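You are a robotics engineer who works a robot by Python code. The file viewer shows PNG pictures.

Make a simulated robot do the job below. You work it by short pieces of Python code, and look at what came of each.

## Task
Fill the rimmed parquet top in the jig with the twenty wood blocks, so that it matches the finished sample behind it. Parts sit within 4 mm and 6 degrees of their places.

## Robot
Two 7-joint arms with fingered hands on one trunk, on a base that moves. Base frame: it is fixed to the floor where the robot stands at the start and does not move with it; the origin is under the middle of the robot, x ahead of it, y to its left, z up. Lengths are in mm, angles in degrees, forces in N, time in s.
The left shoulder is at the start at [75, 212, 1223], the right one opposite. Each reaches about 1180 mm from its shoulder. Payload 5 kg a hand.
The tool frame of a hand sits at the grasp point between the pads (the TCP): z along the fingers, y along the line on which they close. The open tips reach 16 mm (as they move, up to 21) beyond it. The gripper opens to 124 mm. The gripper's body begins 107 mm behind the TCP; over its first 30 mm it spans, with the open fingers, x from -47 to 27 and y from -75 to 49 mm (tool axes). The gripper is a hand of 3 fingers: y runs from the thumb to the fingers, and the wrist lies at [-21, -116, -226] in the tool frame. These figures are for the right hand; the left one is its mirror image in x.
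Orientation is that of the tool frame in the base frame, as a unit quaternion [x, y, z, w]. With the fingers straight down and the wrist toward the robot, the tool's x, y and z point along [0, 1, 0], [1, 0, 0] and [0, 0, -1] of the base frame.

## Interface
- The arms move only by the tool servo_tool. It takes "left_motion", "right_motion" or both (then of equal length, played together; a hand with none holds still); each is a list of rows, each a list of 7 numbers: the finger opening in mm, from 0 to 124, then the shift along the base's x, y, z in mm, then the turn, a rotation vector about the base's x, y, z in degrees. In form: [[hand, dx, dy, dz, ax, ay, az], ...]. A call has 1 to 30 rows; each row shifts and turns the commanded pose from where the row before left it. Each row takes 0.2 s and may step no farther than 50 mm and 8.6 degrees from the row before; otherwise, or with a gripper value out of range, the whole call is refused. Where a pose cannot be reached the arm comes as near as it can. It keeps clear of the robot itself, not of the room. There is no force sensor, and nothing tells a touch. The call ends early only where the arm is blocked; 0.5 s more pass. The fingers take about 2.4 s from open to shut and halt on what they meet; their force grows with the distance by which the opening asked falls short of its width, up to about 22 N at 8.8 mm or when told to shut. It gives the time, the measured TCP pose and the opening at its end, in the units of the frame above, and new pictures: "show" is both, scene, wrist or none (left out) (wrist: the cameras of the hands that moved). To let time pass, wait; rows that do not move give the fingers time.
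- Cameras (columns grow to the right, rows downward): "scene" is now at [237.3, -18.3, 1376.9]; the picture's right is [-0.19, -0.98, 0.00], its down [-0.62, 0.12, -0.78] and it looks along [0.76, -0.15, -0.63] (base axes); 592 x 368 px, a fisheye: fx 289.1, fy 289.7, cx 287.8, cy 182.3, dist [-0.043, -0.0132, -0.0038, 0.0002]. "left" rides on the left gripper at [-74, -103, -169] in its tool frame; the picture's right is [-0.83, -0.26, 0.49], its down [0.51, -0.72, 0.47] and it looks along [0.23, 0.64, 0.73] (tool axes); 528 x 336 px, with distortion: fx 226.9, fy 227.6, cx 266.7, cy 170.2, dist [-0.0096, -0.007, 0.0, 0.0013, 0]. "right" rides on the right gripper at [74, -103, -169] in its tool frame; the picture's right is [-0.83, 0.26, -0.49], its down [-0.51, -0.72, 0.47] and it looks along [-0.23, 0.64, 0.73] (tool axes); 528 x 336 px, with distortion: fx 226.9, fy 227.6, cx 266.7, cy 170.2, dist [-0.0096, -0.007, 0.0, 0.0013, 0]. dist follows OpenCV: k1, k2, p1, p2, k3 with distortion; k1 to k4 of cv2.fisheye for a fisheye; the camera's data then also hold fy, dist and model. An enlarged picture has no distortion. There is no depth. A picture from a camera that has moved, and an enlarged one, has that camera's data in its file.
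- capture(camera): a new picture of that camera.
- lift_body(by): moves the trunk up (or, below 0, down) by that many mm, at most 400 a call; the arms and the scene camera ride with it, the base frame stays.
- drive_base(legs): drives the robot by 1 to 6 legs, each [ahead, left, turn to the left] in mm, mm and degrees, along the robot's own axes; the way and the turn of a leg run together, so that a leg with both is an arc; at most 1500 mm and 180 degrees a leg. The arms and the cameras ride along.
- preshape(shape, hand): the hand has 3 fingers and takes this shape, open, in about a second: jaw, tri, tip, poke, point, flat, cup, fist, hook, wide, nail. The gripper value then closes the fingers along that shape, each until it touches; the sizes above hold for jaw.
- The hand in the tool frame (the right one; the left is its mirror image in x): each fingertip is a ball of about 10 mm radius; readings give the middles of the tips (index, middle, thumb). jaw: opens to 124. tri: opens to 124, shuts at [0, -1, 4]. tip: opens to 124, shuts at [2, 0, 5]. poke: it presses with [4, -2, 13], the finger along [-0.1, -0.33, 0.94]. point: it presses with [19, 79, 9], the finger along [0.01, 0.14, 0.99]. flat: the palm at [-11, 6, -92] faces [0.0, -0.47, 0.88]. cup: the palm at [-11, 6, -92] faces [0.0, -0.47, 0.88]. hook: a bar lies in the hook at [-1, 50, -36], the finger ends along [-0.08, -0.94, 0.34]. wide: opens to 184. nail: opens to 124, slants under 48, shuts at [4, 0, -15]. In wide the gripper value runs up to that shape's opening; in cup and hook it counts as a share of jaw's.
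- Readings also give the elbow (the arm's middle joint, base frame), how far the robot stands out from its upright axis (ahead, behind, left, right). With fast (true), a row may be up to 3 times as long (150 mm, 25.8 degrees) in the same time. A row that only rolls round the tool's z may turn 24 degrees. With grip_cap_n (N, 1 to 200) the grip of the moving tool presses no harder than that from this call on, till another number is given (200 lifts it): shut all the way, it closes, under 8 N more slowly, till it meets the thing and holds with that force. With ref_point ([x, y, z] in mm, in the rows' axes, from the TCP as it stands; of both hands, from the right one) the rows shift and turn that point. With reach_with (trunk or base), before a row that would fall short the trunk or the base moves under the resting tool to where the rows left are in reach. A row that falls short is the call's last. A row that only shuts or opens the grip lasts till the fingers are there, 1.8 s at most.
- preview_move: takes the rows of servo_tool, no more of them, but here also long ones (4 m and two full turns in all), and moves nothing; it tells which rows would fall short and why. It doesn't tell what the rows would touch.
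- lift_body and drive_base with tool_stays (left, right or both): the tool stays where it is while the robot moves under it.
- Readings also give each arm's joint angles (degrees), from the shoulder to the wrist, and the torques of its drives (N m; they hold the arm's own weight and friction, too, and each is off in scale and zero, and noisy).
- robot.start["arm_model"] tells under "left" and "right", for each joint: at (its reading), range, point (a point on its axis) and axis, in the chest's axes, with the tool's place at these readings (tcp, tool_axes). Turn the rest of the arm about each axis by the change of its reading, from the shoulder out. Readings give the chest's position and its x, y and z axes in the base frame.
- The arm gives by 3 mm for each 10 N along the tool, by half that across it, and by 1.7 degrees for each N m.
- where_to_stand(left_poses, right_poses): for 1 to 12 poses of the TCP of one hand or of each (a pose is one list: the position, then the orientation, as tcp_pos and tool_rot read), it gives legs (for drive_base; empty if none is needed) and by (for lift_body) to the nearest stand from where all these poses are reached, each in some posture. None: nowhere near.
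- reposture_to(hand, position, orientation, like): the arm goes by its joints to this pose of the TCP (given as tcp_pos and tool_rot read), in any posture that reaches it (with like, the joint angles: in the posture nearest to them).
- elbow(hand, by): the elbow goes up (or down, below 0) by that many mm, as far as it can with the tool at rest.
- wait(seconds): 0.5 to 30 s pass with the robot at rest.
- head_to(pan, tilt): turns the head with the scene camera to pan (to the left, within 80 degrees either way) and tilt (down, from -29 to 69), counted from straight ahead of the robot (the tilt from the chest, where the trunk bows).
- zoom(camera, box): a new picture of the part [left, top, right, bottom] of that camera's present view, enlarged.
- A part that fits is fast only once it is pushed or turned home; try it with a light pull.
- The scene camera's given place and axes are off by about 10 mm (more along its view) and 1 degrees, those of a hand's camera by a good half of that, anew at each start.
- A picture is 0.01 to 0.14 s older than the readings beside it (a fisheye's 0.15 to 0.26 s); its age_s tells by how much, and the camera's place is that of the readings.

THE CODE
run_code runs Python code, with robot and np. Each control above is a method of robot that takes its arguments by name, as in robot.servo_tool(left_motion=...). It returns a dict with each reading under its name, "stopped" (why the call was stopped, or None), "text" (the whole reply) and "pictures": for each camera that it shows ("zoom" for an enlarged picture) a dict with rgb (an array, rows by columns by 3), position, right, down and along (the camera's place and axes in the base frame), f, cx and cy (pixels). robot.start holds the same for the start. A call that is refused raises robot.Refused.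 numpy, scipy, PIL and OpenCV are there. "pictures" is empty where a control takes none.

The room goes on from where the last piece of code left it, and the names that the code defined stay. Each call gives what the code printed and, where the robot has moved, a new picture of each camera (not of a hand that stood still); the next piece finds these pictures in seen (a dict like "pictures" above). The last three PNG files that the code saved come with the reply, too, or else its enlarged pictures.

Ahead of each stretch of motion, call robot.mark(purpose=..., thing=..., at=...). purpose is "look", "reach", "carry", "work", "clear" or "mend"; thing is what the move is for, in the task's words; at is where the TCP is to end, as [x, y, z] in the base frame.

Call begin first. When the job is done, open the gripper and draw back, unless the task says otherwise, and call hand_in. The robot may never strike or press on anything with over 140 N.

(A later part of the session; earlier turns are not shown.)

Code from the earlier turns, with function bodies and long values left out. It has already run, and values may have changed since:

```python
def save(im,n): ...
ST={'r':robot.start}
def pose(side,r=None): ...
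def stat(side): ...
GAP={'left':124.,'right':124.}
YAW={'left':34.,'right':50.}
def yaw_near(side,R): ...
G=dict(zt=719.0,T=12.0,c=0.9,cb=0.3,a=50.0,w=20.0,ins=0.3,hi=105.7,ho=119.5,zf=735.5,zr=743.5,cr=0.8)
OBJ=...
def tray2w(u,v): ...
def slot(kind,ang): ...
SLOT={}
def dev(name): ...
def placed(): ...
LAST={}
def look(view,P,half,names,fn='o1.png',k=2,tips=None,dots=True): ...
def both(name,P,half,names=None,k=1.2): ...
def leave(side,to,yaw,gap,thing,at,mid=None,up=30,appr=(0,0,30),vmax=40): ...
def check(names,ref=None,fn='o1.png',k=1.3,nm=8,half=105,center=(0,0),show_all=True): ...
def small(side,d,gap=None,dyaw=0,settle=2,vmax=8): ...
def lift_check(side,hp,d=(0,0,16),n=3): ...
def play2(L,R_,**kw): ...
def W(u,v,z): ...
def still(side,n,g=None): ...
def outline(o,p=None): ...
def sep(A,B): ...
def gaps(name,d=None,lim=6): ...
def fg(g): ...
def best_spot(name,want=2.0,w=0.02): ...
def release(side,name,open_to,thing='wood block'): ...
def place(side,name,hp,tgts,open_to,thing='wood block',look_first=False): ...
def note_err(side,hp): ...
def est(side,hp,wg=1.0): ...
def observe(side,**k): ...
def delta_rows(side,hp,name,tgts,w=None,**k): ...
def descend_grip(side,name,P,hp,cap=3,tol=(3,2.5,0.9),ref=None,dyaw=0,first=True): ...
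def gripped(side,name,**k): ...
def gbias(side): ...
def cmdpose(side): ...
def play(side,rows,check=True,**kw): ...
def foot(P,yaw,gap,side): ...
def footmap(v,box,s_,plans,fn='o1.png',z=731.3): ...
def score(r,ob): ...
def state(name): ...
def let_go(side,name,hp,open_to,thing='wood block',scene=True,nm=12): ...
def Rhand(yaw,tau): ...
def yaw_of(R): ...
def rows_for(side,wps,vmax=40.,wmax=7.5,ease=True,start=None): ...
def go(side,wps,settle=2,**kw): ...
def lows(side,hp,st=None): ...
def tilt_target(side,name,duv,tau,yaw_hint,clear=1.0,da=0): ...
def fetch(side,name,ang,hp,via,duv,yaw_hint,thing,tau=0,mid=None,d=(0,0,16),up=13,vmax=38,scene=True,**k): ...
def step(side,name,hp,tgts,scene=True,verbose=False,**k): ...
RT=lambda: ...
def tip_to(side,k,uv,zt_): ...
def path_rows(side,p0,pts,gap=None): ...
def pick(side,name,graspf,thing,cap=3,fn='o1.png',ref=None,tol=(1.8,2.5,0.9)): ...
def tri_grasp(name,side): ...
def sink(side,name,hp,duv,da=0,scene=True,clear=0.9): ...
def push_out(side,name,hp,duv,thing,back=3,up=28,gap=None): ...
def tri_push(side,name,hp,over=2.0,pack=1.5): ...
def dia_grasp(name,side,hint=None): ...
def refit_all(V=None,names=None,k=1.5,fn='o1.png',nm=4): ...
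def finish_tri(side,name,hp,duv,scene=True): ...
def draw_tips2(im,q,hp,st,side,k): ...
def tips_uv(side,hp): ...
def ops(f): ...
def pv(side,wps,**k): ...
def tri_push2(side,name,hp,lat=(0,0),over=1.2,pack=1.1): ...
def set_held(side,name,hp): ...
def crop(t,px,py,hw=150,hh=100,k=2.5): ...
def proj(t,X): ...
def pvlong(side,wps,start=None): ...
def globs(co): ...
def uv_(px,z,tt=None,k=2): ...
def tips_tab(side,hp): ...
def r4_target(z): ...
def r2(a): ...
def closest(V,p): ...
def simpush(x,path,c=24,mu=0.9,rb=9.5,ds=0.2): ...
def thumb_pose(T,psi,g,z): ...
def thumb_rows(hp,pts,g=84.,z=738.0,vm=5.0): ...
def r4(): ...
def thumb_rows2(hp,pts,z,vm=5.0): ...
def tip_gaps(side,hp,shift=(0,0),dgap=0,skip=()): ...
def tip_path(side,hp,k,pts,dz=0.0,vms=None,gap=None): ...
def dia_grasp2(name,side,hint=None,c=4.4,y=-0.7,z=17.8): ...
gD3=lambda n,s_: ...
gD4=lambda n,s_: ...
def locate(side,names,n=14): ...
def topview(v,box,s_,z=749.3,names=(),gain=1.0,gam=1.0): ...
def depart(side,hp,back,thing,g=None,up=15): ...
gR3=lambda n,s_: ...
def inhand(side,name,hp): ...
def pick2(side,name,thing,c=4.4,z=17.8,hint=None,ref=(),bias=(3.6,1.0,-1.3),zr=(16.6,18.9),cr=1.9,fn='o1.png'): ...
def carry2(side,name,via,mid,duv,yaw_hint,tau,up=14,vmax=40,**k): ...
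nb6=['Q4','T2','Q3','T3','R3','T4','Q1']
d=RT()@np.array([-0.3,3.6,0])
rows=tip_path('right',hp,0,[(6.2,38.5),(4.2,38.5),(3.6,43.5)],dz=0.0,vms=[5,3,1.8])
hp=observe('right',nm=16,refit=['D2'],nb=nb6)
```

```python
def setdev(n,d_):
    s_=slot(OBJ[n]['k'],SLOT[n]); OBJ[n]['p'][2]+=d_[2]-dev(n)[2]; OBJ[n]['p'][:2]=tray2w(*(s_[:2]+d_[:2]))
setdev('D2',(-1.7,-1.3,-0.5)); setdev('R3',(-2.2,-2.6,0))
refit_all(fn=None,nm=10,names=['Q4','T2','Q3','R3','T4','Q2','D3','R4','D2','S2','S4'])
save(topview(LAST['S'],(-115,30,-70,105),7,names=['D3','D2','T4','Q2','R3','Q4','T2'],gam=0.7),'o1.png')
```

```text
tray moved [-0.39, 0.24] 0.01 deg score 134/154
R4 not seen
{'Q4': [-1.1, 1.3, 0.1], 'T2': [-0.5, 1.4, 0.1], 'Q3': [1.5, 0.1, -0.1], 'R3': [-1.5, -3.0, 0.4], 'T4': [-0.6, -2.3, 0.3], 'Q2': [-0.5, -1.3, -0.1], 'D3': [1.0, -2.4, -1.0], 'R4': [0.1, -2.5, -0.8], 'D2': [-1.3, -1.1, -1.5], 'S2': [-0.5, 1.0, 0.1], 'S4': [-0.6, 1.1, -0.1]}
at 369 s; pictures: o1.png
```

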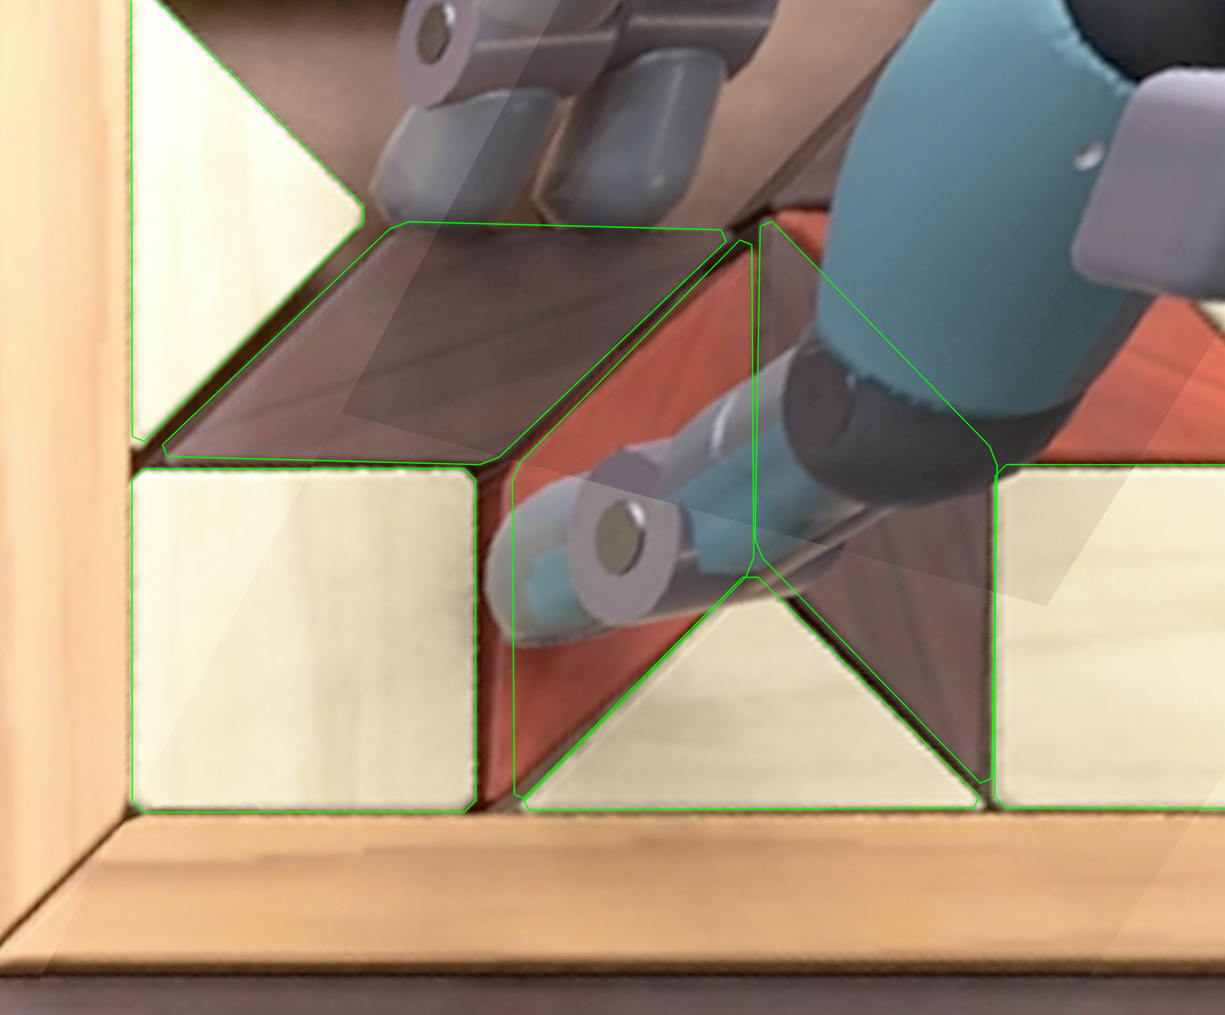

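```python
setdev('R3',(-2.5,-1.3,-2.6))
refit_all(V=[LAST['S']],fn=None,nm=10,names=['R3','D2'])
print(fg(gaps('R3')))
save(topview(LAST['S'],(-100,10,-40,95),6,names=['D3','D2','T4','Q2','R3','Q4','T2'],gam=0.7),'o1.png')
```

```text
tray moved [-0.09, -0.1] -0.00 deg score 100/104
{'R3': [-2.5, -1.3, -3.8], 'D2': [-1.3, -1.1, -1.5]}
{'S2': 2.4, 'T4': -0.2, 'D2': 1.7, 'D3': 0.0, 'Q4': 1.0, 'R4': 5.6}
at 369 s; pictures: o1.png
```

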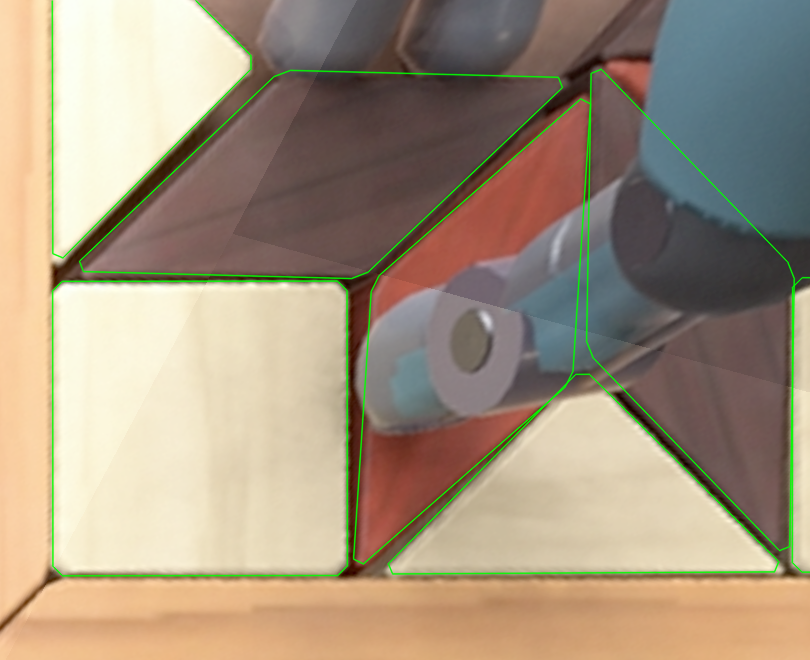

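```python
P,yw=dia_grasp2('R1','right',-15,c=4.6); print(P,yw)
depart('right',hp,(4.5,0),'dark diamond block')
st=cmdpose('right'); y0=YAW['right']
robot.mark(purpose='reach',thing='red diamond block',at=P.tolist())
go('right',[(st[0]+[2,12,16],y0-1,44,10),(P+[-5,-40,55],yw+3,44,0),(P+[0,0,30],yw,44,0)],start=st,vmax=42); stat('right')
hp=observe('right',refit=['R1'],scene=False,nm=12)
look(LAST['V'][0],[*OBJ['R1']['p'][:2],731],60,['R1'],'o1.png',k=1.2)
```

```text
[ 663.2 -108.6  737.1] -15.94172717095364
   moved [ 2.1  1.5 16.5] asked [ 4.4  0.9 18. ] off cmd [ 0.2  0.4 -1.6]
   moved [ 47.9 316.1 -10.9] asked [ 46.4 316.6 -12.8] off cmd [ 1.7 -0.1  0.2]
right p [ 662.2 -109.4  768.3] yaw -16.01 z [0.0, 0.003, -1.0] gap 43.7 jaw tips [[8.9, 31.4, 4.5], [-14.9, 30.8, 4.8], [0.5, -33.4, 4.3]] q [107.1, 32.8, -110.4, 124.6, 32.7, -90.6, 117.6] elb [564.3, -517.5, 1124.8] t 372.6
 view 281 right ex [-0.0, -0.0, -0.0, 0.1, -0.4, 0.3] ref 0/0 {'R1': '42/47'}
 hand [ 662.4 -109.9  768.7] yaw -16.01 tilt [0.001, 0.002] true-cmd [ 1.9 -0.7  0.6]
  nb {}
  R1 [663.6, -103.1, 96.5] sd [0.92, 0.91, 0.2]
at 373 s; pictures: scene, right, o1.png
```

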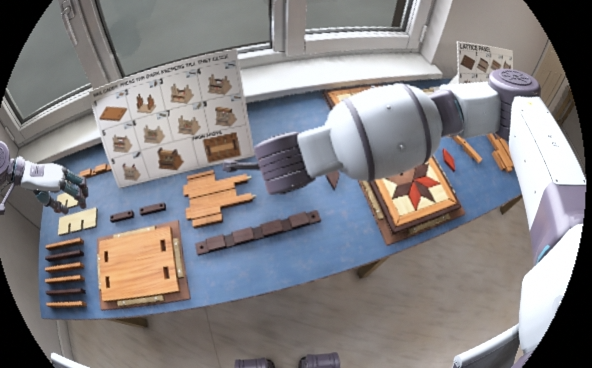

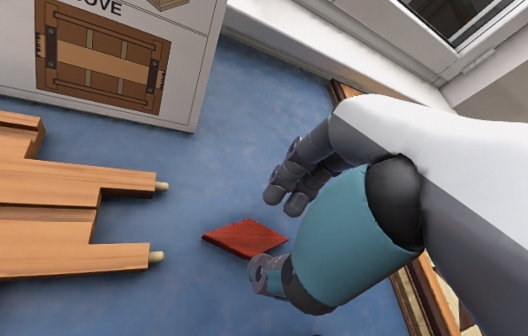

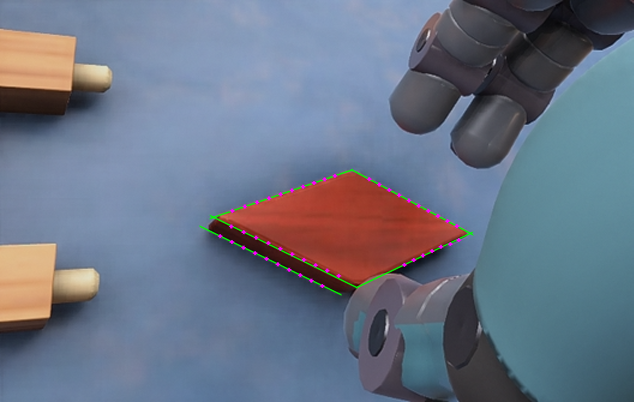

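```python
hp=pick2('right','R1','red diamond block',c=4.6,hint=-15,bias=(3.0,0.6,-1.0))
```

```text
located 48 ex [-0.  -0.  -0.   0.1 -0.4  0.2] [ 662.4 -109.9  768.6] yaw -16.0
   moved [ -1.2   2.4 -31.2] asked [ -0.3   1.7 -30.5] off cmd [ 0.8  0.5 -0.4]
 located 41 ex [-0.1 -0.   0.  -0.4  0.1  0.9] [ 660.8 -107.   738.1] yaw -16.0
 in hand [ 4.5  1.6 18.8] z 18.3 da -0.0
right p [ 661.  -107.1  737.2] yaw -16.01 z [0.0, 0.003, -1.0] gap 31.0 jaw tips [[8.2, 24.5, 4.9], [-15.3, 24.3, 4.4], [-0.1, -28.3, 3.9]] q [104.7, 31.9, -111.9, 122.3, 29.9, -89.1, 118.5] elb [561.3, -510.9, 1110.5] t 375.0
   R1 score 29.2/35 [661.26, -102.51, 97.73] sd [0.1, 0.15, 0.23]
   R1 score 20.2/29 [662.15, -103.96, 97.85] sd [0.13, 0.2, 0.25]
 view 284 [] 0 ex [0.0, 0.0, 0.0] hand [ 661.  -107.1  737.2] in hand [ 4.4 -1.  17.9] angle 113.7
at 375 s; pictures: scene, right, o1.png
```

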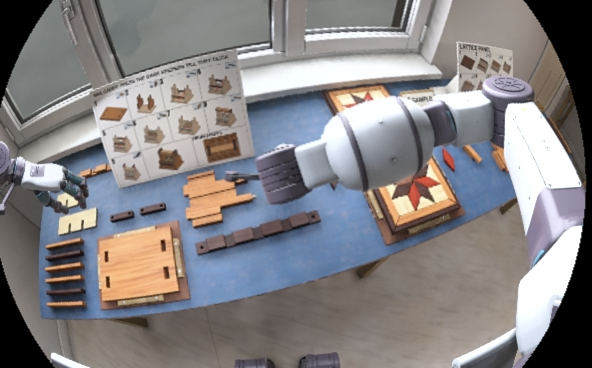

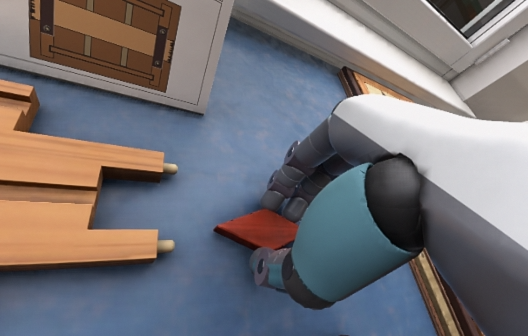

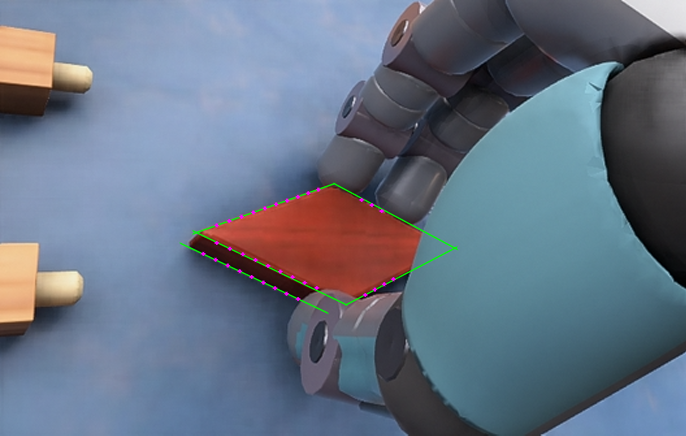

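```python
SLOT['R1']=67.5; tR1=(-0.2,-1.0)
print(fg(gaps('R1',np.array([*tR1,0]))))
nb7=['Q4','T2','Q3','T3','D2']
hp=fetch('right','R1',67.5,hp,[(0,0,26,0),(0,-40,50,-2)],tR1,-34,'red diamond block',tau=12,up=14,nb=nb7)
print(state('R1'),fg(gaps('R1')),tip_gaps('right',hp,np.array(tR1)-dev('R1')[:2],skip=['R1']))
both('R1',[*tray2w(15,35),752],55)
```

```text
{'S4': 5.4, 'T2': 2.7, 'D2': 1.9, 'Q3': 2.7}
to [ 653.1 -415.   760.7] -35.0 h 6.3
   moved [ 1.3  0.6 15.3] asked [ 0.  0. 16.] off cmd [ 2.1  1.  -1. ]
 gap 31.0 -> 30.5
   moved [  -9.4 -308.2   23.4] asked [  -9.8 -308.1   22.1] off cmd [2.5 0.9 0.3]
right p [ 652.9 -414.7  775.9] yaw -35.00 z [-0.167, 0.115, -0.979] gap 30.4 jaw tips [[8.2, 24.5, 4.9], [-15.3, 24.3, 4.4], [-0.6, -26.9, 3.8]] q [111.5, 70.0, -110.7, 125.4, 45.0, -73.6, 102.8] elb [349.2, -730.4, 1184.3] t 379.0
 view 285 right ex [-0.0, 0.0, -0.1, 1.1, -0.3, 0.3] ref 89/128 {'R1': '25/32', 'Q4': '11/14', 'T2': '29/33', 'Q3': '30/33', 'T3': '27/29', 'D2': '9/15'}
 view 286 scene ex [-0.0, 0.1, 0.0, 0.8, 0.9, 1.4] ref 129/152 {'R1': '33/36', 'Q4': '37/44', 'T2': '33/35', 'Q3': '31/35', 'T3': '19/22', 'D2': '23/35'}
 hand [ 653.7 -415.1  776.3] yaw -35.08 tilt [-0.168, 0.114] true-cmd [3.3 0.5 0.7]
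  nb {'Q4': [-1.1, 1.5, 0.0], 'T2': [-0.4, 1.1, 0.0], 'Q3': [1.6, -0.1, -0.0], 'T3': [1.5, 0.7, 0.0], 'D2': [-1.2, -0.8, -1.6]}
  R1 [651.0, -408.9, 77.2, 759.0, 10.7, -3.5] sd [0.19, 0.21, 0.3, 0.27, 0.69, 0.56] dev [-0.86, -0.97, -1.47] over floor 21.8
  in hand [ 3.6 -2.2 18.1] {'S4': 5.9, 'T2': 2.0, 'D2': 1.2, 'Q3': 2.4}
 lows [28.6 16.7]
[-0.9 -1.  -1.5 21.8] {'S4': 5.9, 'T2': 2.0, 'D2': 1.2, 'Q3': 2.4} [{'Q3': np.float64(1.7)}, {}, {'T2': np.float64(-9.6), 'D2': np.float64(-6.1)}]
at 379 s; pictures: scene, right, o1.png
```

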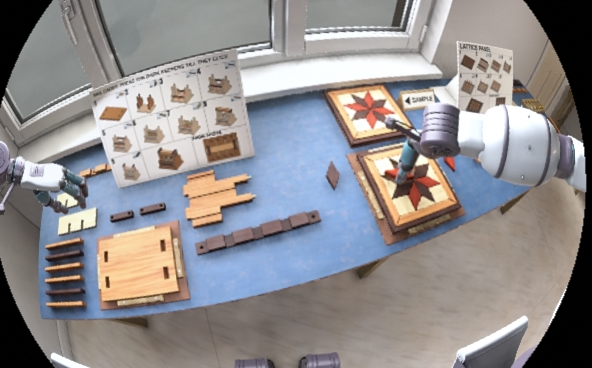

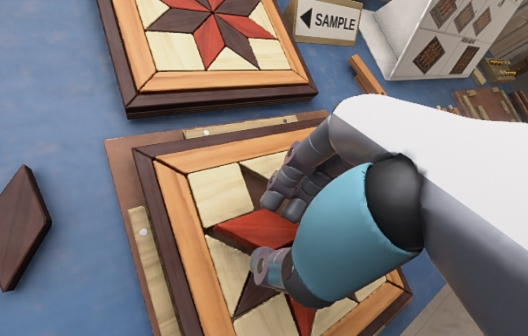

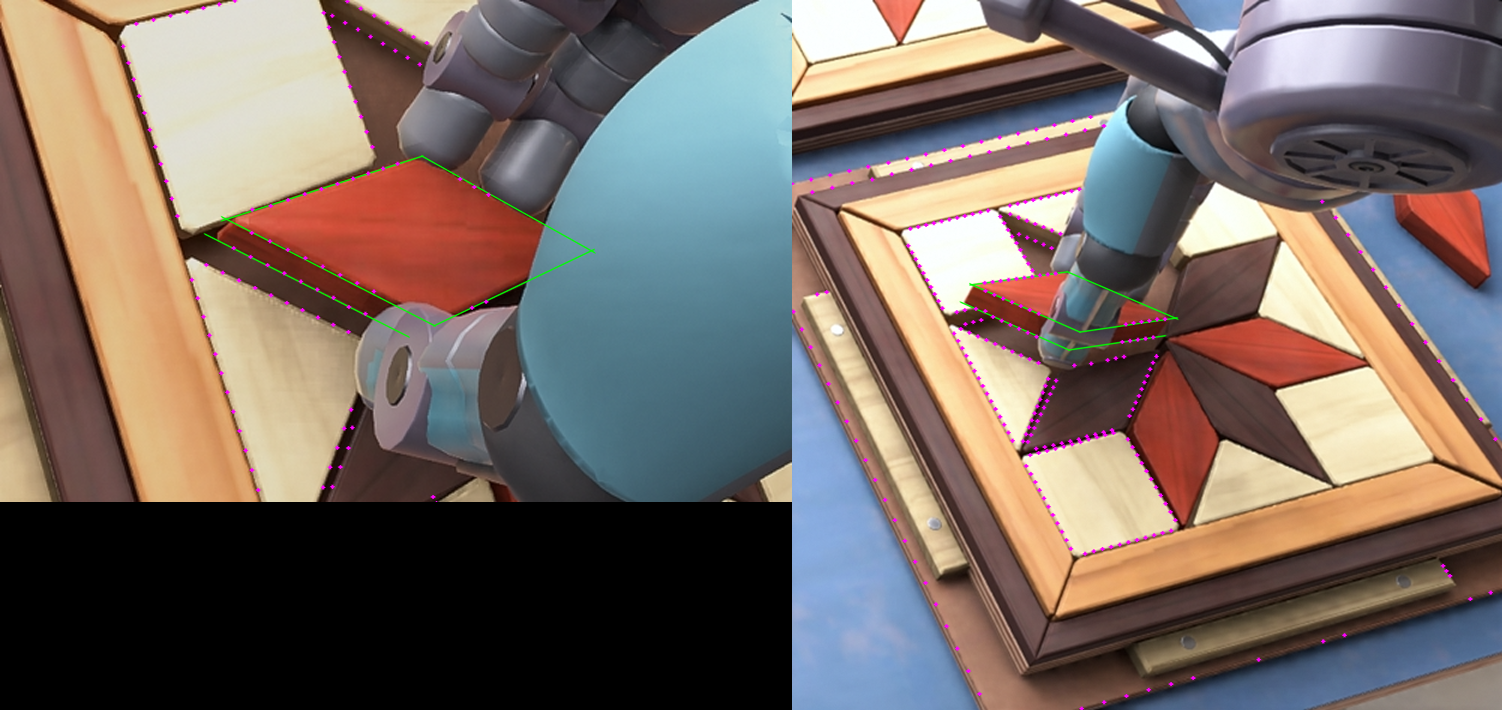

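```python
hp=step('right','R1',hp,[(-0.7,-1.1,-0.6,17),(-0.7,-1.1,-0.6,13)],nb=nb7)
print(fg(gaps('R1')),tip_gaps('right',hp,skip=['R1']))
both('R1',[*tray2w(15,35),750],45,k=0.9)
```

```text
moved [-0.7 -0.7 -9.6] asked [ 0.3 -0.1 -8.8] off cmd [ 1.6  0.3 -0.5]
  in hand [ 4.5 -0.4 17.5] {'S4': 5.6, 'T2': 2.6, 'D2': 2.2, 'Q3': 2.4}
 -> [0.06, -0.95, -0.09, 12.75] tilt [11.0, -5.1] TCPz 766.9 lows [19.4  7.2] true-cmd [1.9 0.9 0.1]
{'S4': 5.6, 'T2': 2.6, 'D2': 2.2, 'Q3': 2.4} [{'Q3': np.float64(0.5)}, {}, {'T2': np.float64(-10.2), 'D2': np.float64(-7.1)}]
at 380 s; pictures: scene, right, o1.png
```

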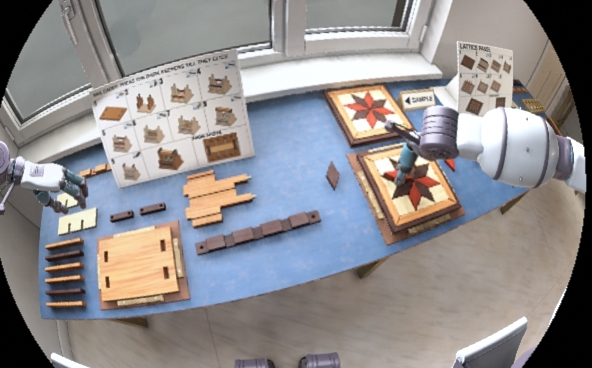

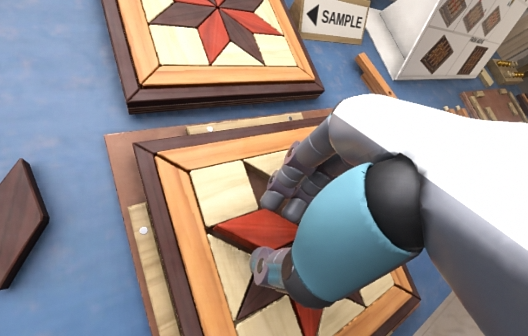

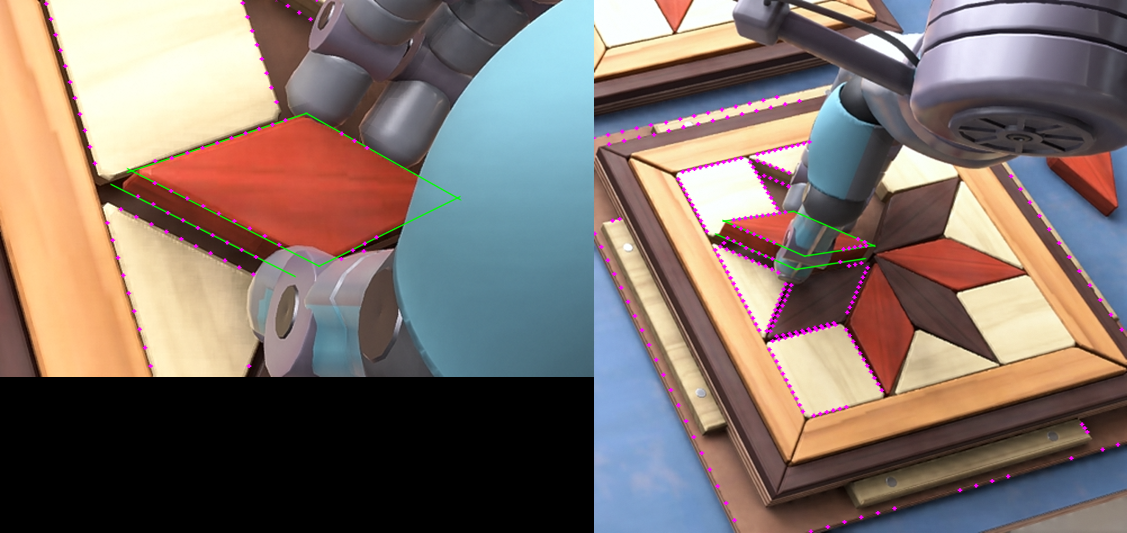

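```python
hp=step('right','R1',hp,[(-0.1,-1.3,-0.1,9.8),(-0.1,-1.3,-0.1,7.0)],nb=nb7)
g=gaps('R1'); print(fg(g),tip_gaps('right',hp,skip=['R1'])); assert min(g.values())>0.2
hp=let_go('right','R1',hp,41,'red diamond block')
print(fg(gaps('R1')),tips_uv('right',hp).round(1),lows('right',hp),tip_gaps('right',hp))
save(np.hstack([topview(u_,(-30,65,-20,95),6,names=['R1','D2','T2','Q3'],gam=0.7) for u_ in LAST['V']]),'o1.png')
```

```text
moved [ 2.8  0.1 -6. ] asked [-0.1 -0.4 -5.7] off cmd [ 4.4  0.8 -0.8]
  in hand [ 4.5 -3.3 17.6] {'S4': 5.2, 'T2': 2.4, 'D2': 2.3, 'Q3': 2.2}
 -> [0.12, -0.57, 0.17, 7.28] tilt [11.0, -5.3] TCPz 760.9 lows [13.4  1.2] true-cmd [ 4.4  0.  -0.2]
{'S4': 5.2, 'T2': 2.4, 'D2': 2.3, 'Q3': 2.2} [{'Q3': np.float64(2.1)}, {}, {'T2': np.float64(-10.7), 'D2': np.float64(-6.6)}]
 landed [0.46, -0.75, 0.41] shift in tool [0.1, 0.4] turn 0.2 (in-hand y was -3.3) {'S4': 5.0, 'T2': 2.7, 'D2': 2.4, 'Q3': 1.9} n 54
{'S4': 5.0, 'T2': 2.7, 'D2': 2.4, 'Q3': 1.9} [[45.7 20.  13.1]
 [28.9  3.  12.8]
 [-3.3 55.9 26.9]] [14.5  0.1] [{}, {}, {'T2': np.float64(-10.0), 'R1': np.float64(-2.9), 'D2': np.float64(-7.2)}]
at 382 s; pictures: scene, right, o1.png
```

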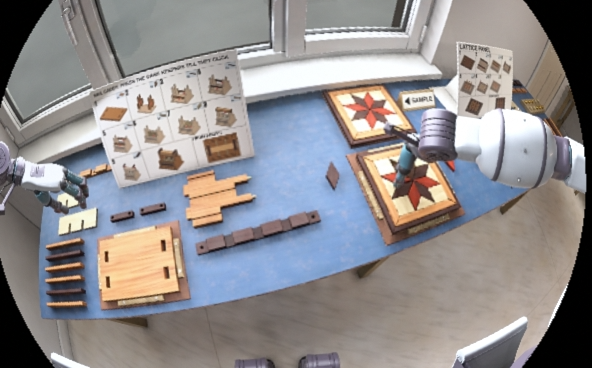

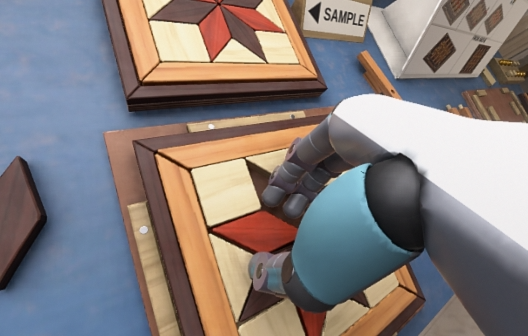

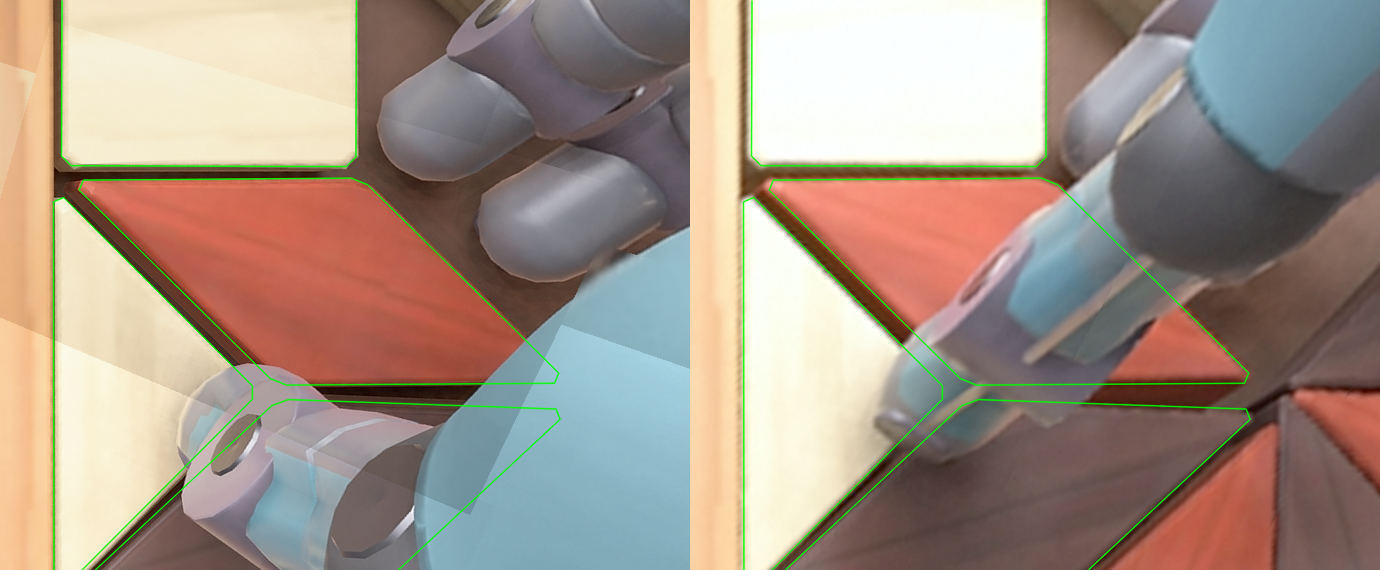

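```python
rows=tip_path('right',hp,0,[(38.0,20.2),(35.3,23.6)],dz=0.3,vms=[8,2.6])
robot.mark(purpose='work',thing='red diamond block: push it home',at=(hp[0]+np.array(rows)[:,1:4].sum(0)).tolist())
play('right',rows+still('right',2))
setdev('R1',(-0.8,1.0,0))
hp=observe('right',nm=14,refit=['R1'],nb=nb7)
print(fg(gaps('R1')),tips_uv('right',hp).round(1),lows('right',hp),tip_gaps('right',hp))
save(np.hstack([topview(u_,(-30,65,-20,95),6,names=['R1','D2','T2','Q3'],gam=0.7) for u_ in LAST['V']]),'o1.png')
```

```text
moved [-14.2   1.8   1.2] asked [-10.9   1.5   0.3] off cmd [1.1 1.  0.2]
 view 293 right ex [0.2, 0.1, 0.1, -0.2, -1.6, 0.4] ref 87/129 {'R1': '18/19', 'Q4': '6/7', 'T2': '24/26', 'Q3': '35/44', 'T3': '28/32', 'D2': '4/8'}
 view 294 scene ex [-0.0, 0.1, 0.0, 0.0, 0.7, 1.3] ref 112/135 {'R1': '11/12', 'Q4': '32/33', 'T2': '25/27', 'Q3': '35/40', 'T3': '20/22', 'D2': '18/28'}
 hand [ 640.5 -414.6  761.7] yaw -34.00 tilt [-0.172, 0.117] true-cmd [0.9 0.  0.3]
  nb {'Q4': [-1.3, 1.5, -0.0], 'T2': [-1.5, 1.4, 0.1], 'Q3': [1.6, -0.1, -0.2], 'T3': [1.5, 0.6, 0.0], 'D2': [-1.1, -0.3, -2.2]}
  R1 [649.1, -406.2, 78.2] sd [0.12, 0.24, 0.18] dev [-2.17, 2.13, -0.49] 
{'S4': 2.4, 'T2': -0.2, 'D2': -0.3, 'Q3': 4.5} [[ 31.8  24.3  13.8]
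 [ 14.9   7.3  13.4]
 [-17.2  60.3  27.5]] [15.1  0.8] [{'R1': np.float64(-1.2), 'Q3': np.float64(3.6)}, {'R1': np.float64(-0.9)}, {'T2': np.float64(-5.4), 'D2': np.float64(-6.9)}]
at 384 s; pictures: scene, right, o1.png
```

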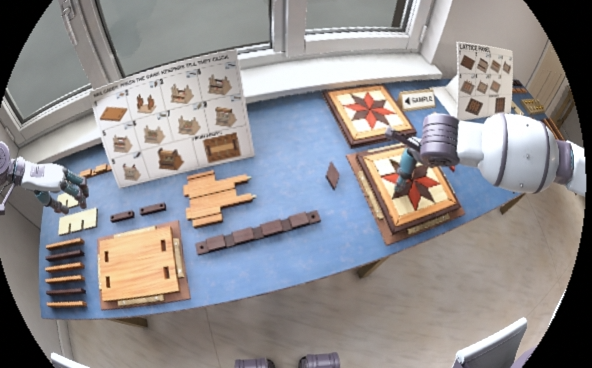

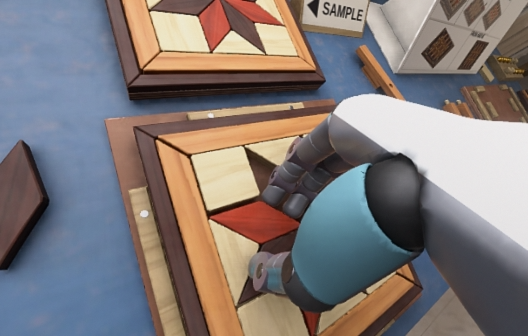

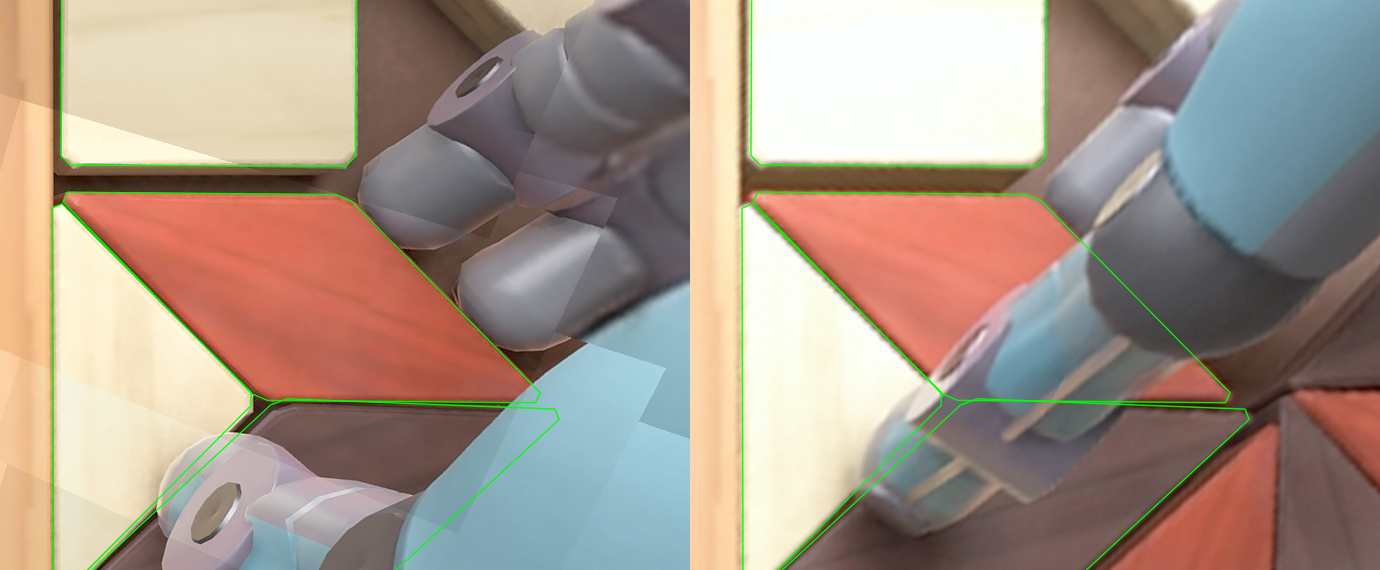

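```python
import inspect
print({n:dev(n).round(1).tolist() for n in placed() if n in SLOT})
print(OBJ['D1']['p'],OBJ['R2']['p'])
P,yw=dia_grasp2('D1','right',65,c=3.6); print(P,yw)
print(cmdpose('right'),pose('right'),GAP,YAW)
print({n:OBJ[n]['p'].round(1).tolist() for n in OBJ})
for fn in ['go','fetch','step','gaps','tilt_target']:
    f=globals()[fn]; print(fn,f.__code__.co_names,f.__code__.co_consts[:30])
```

```text
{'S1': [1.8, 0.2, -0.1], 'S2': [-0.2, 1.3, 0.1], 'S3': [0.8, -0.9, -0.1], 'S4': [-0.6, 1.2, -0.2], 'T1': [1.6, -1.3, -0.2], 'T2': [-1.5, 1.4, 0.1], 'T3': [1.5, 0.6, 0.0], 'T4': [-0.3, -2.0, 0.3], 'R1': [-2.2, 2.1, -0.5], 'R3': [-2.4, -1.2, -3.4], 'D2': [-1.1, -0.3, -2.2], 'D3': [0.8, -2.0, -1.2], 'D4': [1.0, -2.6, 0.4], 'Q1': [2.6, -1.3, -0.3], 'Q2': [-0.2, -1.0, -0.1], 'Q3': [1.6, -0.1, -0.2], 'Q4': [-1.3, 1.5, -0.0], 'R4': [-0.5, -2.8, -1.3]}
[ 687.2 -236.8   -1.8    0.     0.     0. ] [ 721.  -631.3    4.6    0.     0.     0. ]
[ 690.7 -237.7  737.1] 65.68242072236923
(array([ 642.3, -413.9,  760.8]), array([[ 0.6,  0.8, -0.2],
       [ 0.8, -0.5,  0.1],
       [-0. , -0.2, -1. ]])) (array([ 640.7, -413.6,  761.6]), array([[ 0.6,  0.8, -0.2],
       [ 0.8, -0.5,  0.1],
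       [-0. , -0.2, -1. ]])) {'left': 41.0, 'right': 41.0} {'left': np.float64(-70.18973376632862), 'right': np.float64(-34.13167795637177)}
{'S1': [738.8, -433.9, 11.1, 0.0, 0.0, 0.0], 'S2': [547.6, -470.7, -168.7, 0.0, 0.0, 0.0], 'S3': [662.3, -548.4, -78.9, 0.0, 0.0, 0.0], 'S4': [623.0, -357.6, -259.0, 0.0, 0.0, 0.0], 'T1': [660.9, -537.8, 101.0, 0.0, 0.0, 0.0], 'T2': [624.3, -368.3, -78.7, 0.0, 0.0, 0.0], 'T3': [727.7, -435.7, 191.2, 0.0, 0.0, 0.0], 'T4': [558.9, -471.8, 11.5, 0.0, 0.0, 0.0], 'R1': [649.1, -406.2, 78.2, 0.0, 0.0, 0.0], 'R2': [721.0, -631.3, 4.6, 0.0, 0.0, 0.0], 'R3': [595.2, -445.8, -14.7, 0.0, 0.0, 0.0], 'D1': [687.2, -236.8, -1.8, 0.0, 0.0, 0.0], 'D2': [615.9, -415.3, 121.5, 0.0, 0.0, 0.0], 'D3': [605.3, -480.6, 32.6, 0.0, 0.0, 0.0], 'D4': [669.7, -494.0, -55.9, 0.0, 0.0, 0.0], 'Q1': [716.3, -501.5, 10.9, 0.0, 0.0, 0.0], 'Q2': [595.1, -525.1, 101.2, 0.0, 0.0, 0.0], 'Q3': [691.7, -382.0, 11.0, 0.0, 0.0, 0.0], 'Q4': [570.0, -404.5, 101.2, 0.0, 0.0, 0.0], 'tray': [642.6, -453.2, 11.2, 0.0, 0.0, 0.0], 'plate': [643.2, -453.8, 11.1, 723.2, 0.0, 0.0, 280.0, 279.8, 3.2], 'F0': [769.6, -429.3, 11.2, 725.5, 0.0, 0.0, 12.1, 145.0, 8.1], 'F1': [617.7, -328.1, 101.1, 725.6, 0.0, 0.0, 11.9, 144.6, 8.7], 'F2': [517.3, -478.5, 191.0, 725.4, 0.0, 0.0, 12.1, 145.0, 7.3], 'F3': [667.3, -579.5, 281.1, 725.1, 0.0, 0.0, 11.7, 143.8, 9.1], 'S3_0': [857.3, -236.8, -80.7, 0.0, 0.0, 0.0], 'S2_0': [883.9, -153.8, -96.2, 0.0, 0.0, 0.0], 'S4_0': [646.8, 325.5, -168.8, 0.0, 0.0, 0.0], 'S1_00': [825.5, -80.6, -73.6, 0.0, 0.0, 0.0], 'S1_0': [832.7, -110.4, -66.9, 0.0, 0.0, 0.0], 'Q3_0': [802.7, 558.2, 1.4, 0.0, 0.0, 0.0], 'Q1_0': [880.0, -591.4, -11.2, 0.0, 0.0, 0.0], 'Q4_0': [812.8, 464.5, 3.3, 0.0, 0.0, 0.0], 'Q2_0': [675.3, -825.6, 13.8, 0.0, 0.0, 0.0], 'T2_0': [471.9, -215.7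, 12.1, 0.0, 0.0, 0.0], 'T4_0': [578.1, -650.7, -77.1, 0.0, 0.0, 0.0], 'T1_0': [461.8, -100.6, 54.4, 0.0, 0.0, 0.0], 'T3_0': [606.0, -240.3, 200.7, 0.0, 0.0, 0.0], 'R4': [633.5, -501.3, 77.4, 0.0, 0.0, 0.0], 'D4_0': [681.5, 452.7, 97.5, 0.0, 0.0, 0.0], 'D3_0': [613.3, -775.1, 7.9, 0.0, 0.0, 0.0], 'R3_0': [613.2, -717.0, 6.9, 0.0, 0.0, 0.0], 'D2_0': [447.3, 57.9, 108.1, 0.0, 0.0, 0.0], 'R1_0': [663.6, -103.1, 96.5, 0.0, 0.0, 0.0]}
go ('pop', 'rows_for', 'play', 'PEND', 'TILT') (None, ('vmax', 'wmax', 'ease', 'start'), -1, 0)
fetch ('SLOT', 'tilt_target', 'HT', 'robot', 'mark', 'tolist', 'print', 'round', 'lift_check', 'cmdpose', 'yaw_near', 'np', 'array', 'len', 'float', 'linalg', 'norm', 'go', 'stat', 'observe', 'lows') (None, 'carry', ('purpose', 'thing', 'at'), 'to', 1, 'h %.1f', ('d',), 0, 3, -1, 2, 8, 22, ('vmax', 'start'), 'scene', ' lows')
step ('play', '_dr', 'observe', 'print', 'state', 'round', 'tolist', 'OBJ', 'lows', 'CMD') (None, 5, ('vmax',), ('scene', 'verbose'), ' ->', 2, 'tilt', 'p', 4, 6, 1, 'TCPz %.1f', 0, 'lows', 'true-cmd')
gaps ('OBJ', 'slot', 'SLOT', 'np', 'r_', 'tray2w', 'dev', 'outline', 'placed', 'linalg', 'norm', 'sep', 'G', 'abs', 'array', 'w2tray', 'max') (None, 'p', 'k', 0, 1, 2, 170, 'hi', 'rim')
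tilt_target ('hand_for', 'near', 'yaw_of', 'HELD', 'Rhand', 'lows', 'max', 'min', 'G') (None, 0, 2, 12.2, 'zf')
at 384 s; pictures: none, as the robot has not moved
```

```python
depart('right',hp,(2.5,-2.5),'red diamond block')
P,yw=dia_grasp2('D1','right',65,c=3.6)
robot.mark(purpose='reach',thing='dark diamond block',at=P.tolist())
st=cmdpose('right'); y0=yaw_near('right',st[1]); print(y0,yw)
go('right',[(st[0]+[4,14,16],y0+6,44,10),(P+[-6,-24,55],yw-6,44,0),(P+[0,0,30],yw,44,0)],start=st,vmax=42)
stat('right')
hp=observe('right',refit=['D1'],scene=False)
print(OBJ['D1']['p'], inhand('right','D1',hp))
```

```text
moved [ 2.5 -2.4 16.9] asked [ 2.9 -2.  18. ] off cmd [ 0.6  0.5 -0.9]
-34.142125368581134 65.68242072236923
   moved [ 47.3 177.7 -10.6] asked [ 45.4 178.2 -11.7] off cmd [2.5 0.  0.2]
right p [ 690.5 -238.3  767.9] yaw 65.76 z [0.004, 0.001, -1.0] gap 41.5 jaw tips [[9.2, 30.2, 5.4], [-14.3, 32.8, 4.9], [-0.4, -31.8, 3.6]] q [121.0, 56.2, -123.2, 114.4, 84.0, -24.4, -9.9] elb [444.3, -669.1, 1214.9] t 388.5
 view 295 right ex [0.0, 0.0, 0.0, -0.1, 0.5, -0.1] ref 0/0 {'D1': '40/43'}
 hand [ 690.4 -237.6  767.8] yaw 65.79 tilt [0.004, 0.002] true-cmd [2.4 0.7 0.1]
  nb {}
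  D1 [687.3, -238.0, -3.2] sd [0.91, 0.92, 0.2]  
[ 687.3 -238.    -3.2    0.     0.     0. ] (array([ 2.8, -1.8, 48.5]), np.float64(-1.4662650567528175))
at 388 s; pictures: scene, right, 2627_zoom.png, 2628_zoom.png
```

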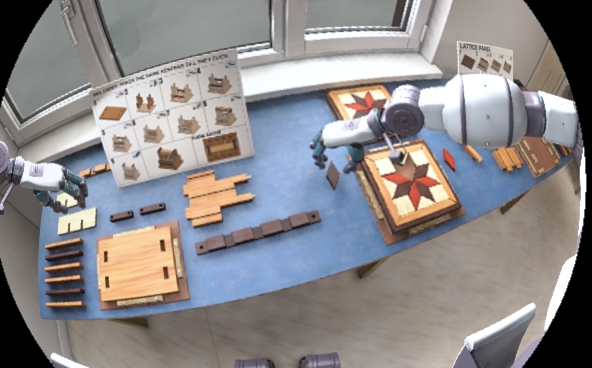

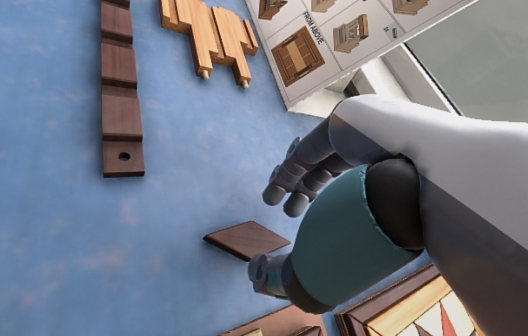

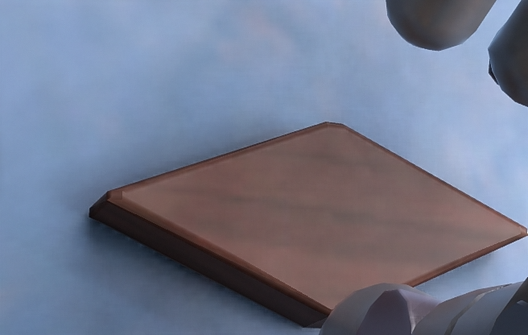

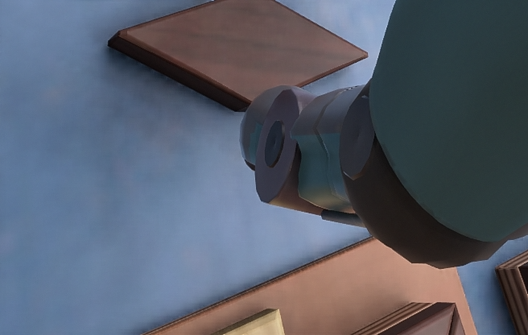

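```python
refit_all()
print({n:dev(n).round(1).tolist() for n in placed() if n in SLOT})
print(OBJ['tray']['p'])
print(list(LAST.keys()))
```

```text
tray moved [-0.14, -0.16] -0.07 deg score 182/204
{'S1': [1.1, 0.2, -0.0], 'S2': [-0.6, 0.9, 0.2], 'S3': [0.5, -1.0, -0.1], 'S4': [-0.5, 0.9, -0.1], 'T1': [1.1, -1.4, -0.2], 'T2': [-1.4, 1.2, 0.4], 'T3': [1.6, 0.8, -0.5], 'T4': [-0.8, -2.6, 0.1], 'R1': [-2.0, 1.6, -0.7], 'R3': [-2.4, -1.7, -3.6], 'D2': [-1.8, -0.3, -2.2], 'D3': [0.5, -2.6, -1.1], 'D4': [1.1, -3.0, 0.6], 'Q1': [2.0, -1.5, -0.0], 'Q2': [-0.9, -1.3, 0.1], 'Q3': [1.9, 0.2, 0.1], 'Q4': [-1.1, 1.0, -0.2], 'R4': [-0.4, -4.5, -0.8]}
{'S1': [1.1, 0.2, -0.0], 'S2': [-0.6, 0.9, 0.2], 'S3': [0.5, -1.0, -0.1], 'S4': [-0.5, 0.9, -0.1], 'T1': [1.1, -1.4, -0.2], 'T2': [-1.4, 1.2, 0.4], 'T3': [1.6, 0.8, -0.5], 'T4': [-0.8, -2.6, 0.1], 'R1': [-2.0, 1.6, -0.7], 'R3': [-2.4, -1.7, -3.6], 'D2': [-1.8, -0.3, -2.2], 'D3': [0.5, -2.6, -1.1], 'D4': [1.1, -3.0, 0.6], 'Q1': [2.0, -1.5, -0.0], 'Q2': [-0.9, -1.3, 0.1], 'Q3': [1.9, 0.2, 0.1], 'Q4': [-1.1, 1.0, -0.2], 'R4': [-0.4, -4.5, -0.8]}
[ 642.4 -453.4   11.1    0.     0.     0. ]
['V', 'ob', 'hp', 'S']
at 388 s; pictures: o1.png
```

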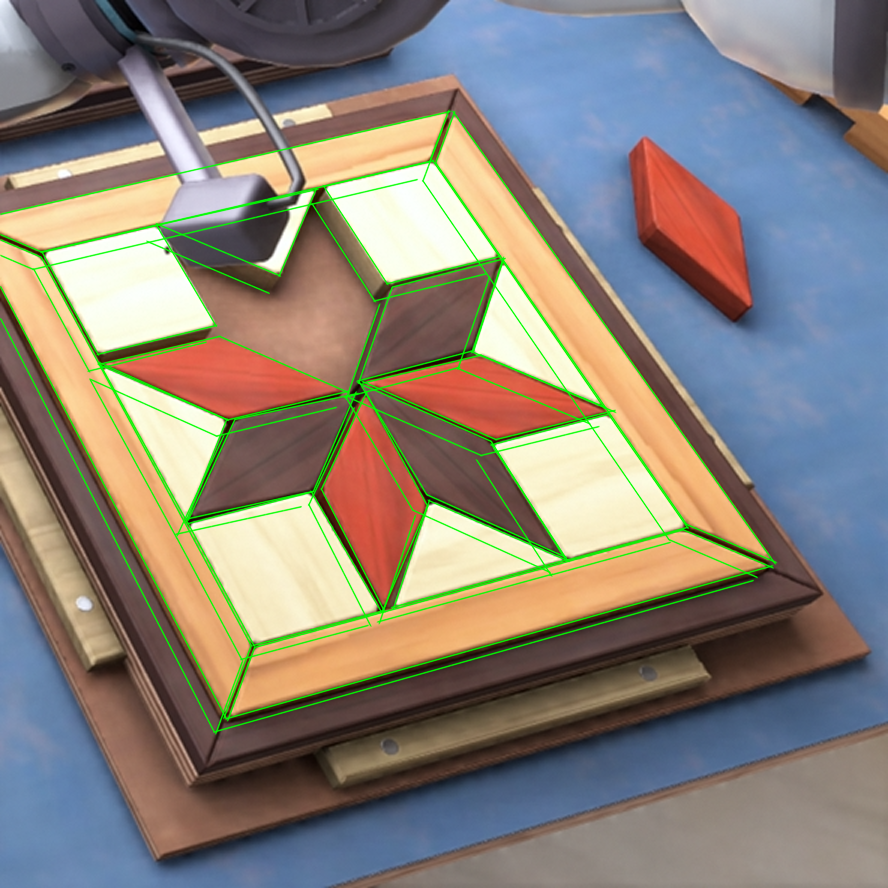

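```python
from PIL import Image
S=LAST['S']
im=topview(S,(-95,95,-95,95),5.5,names=[n for n in placed() if n[0] in 'DR'],gam=0.7)
Image.fromarray(im).save('o1.png')
im=topview(S,(-95,95,-95,95),5.5,gam=0.7)
Image.fromarray(im).save('o2.png')
print(outline(OBJ['R4']), G)
```

```text
[[ 643.7 -461.5]
 [ 641.9 -461.1]
 [ 616.5 -497.9]
 [ 615.9 -500.8]
 [ 624.  -544.7]
 [ 625.8 -545.1]
 [ 651.1 -508.4]
 [ 651.8 -505.5]] {'zt': np.float64(719.3409896447826), 'T': np.float64(12.17300327040868), 'c': np.float64(0.23148623480797148), 'cb': np.float64(0.2998380502892597), 'a': np.float64(50.010925571596), 'w': np.float64(21.973211329766457), 'ins': np.float64(0.4711433782912536), 'hi': np.float64(107.7990386689436), 'ho': np.float64(120.72540067219582), 'zf': np.float64(737.1592248779813), 'zr': np.float64(745.9604907723666), 'cr': np.float64(0.8132311210191204)}
at 388 s; pictures: o1.png, o2.png
```

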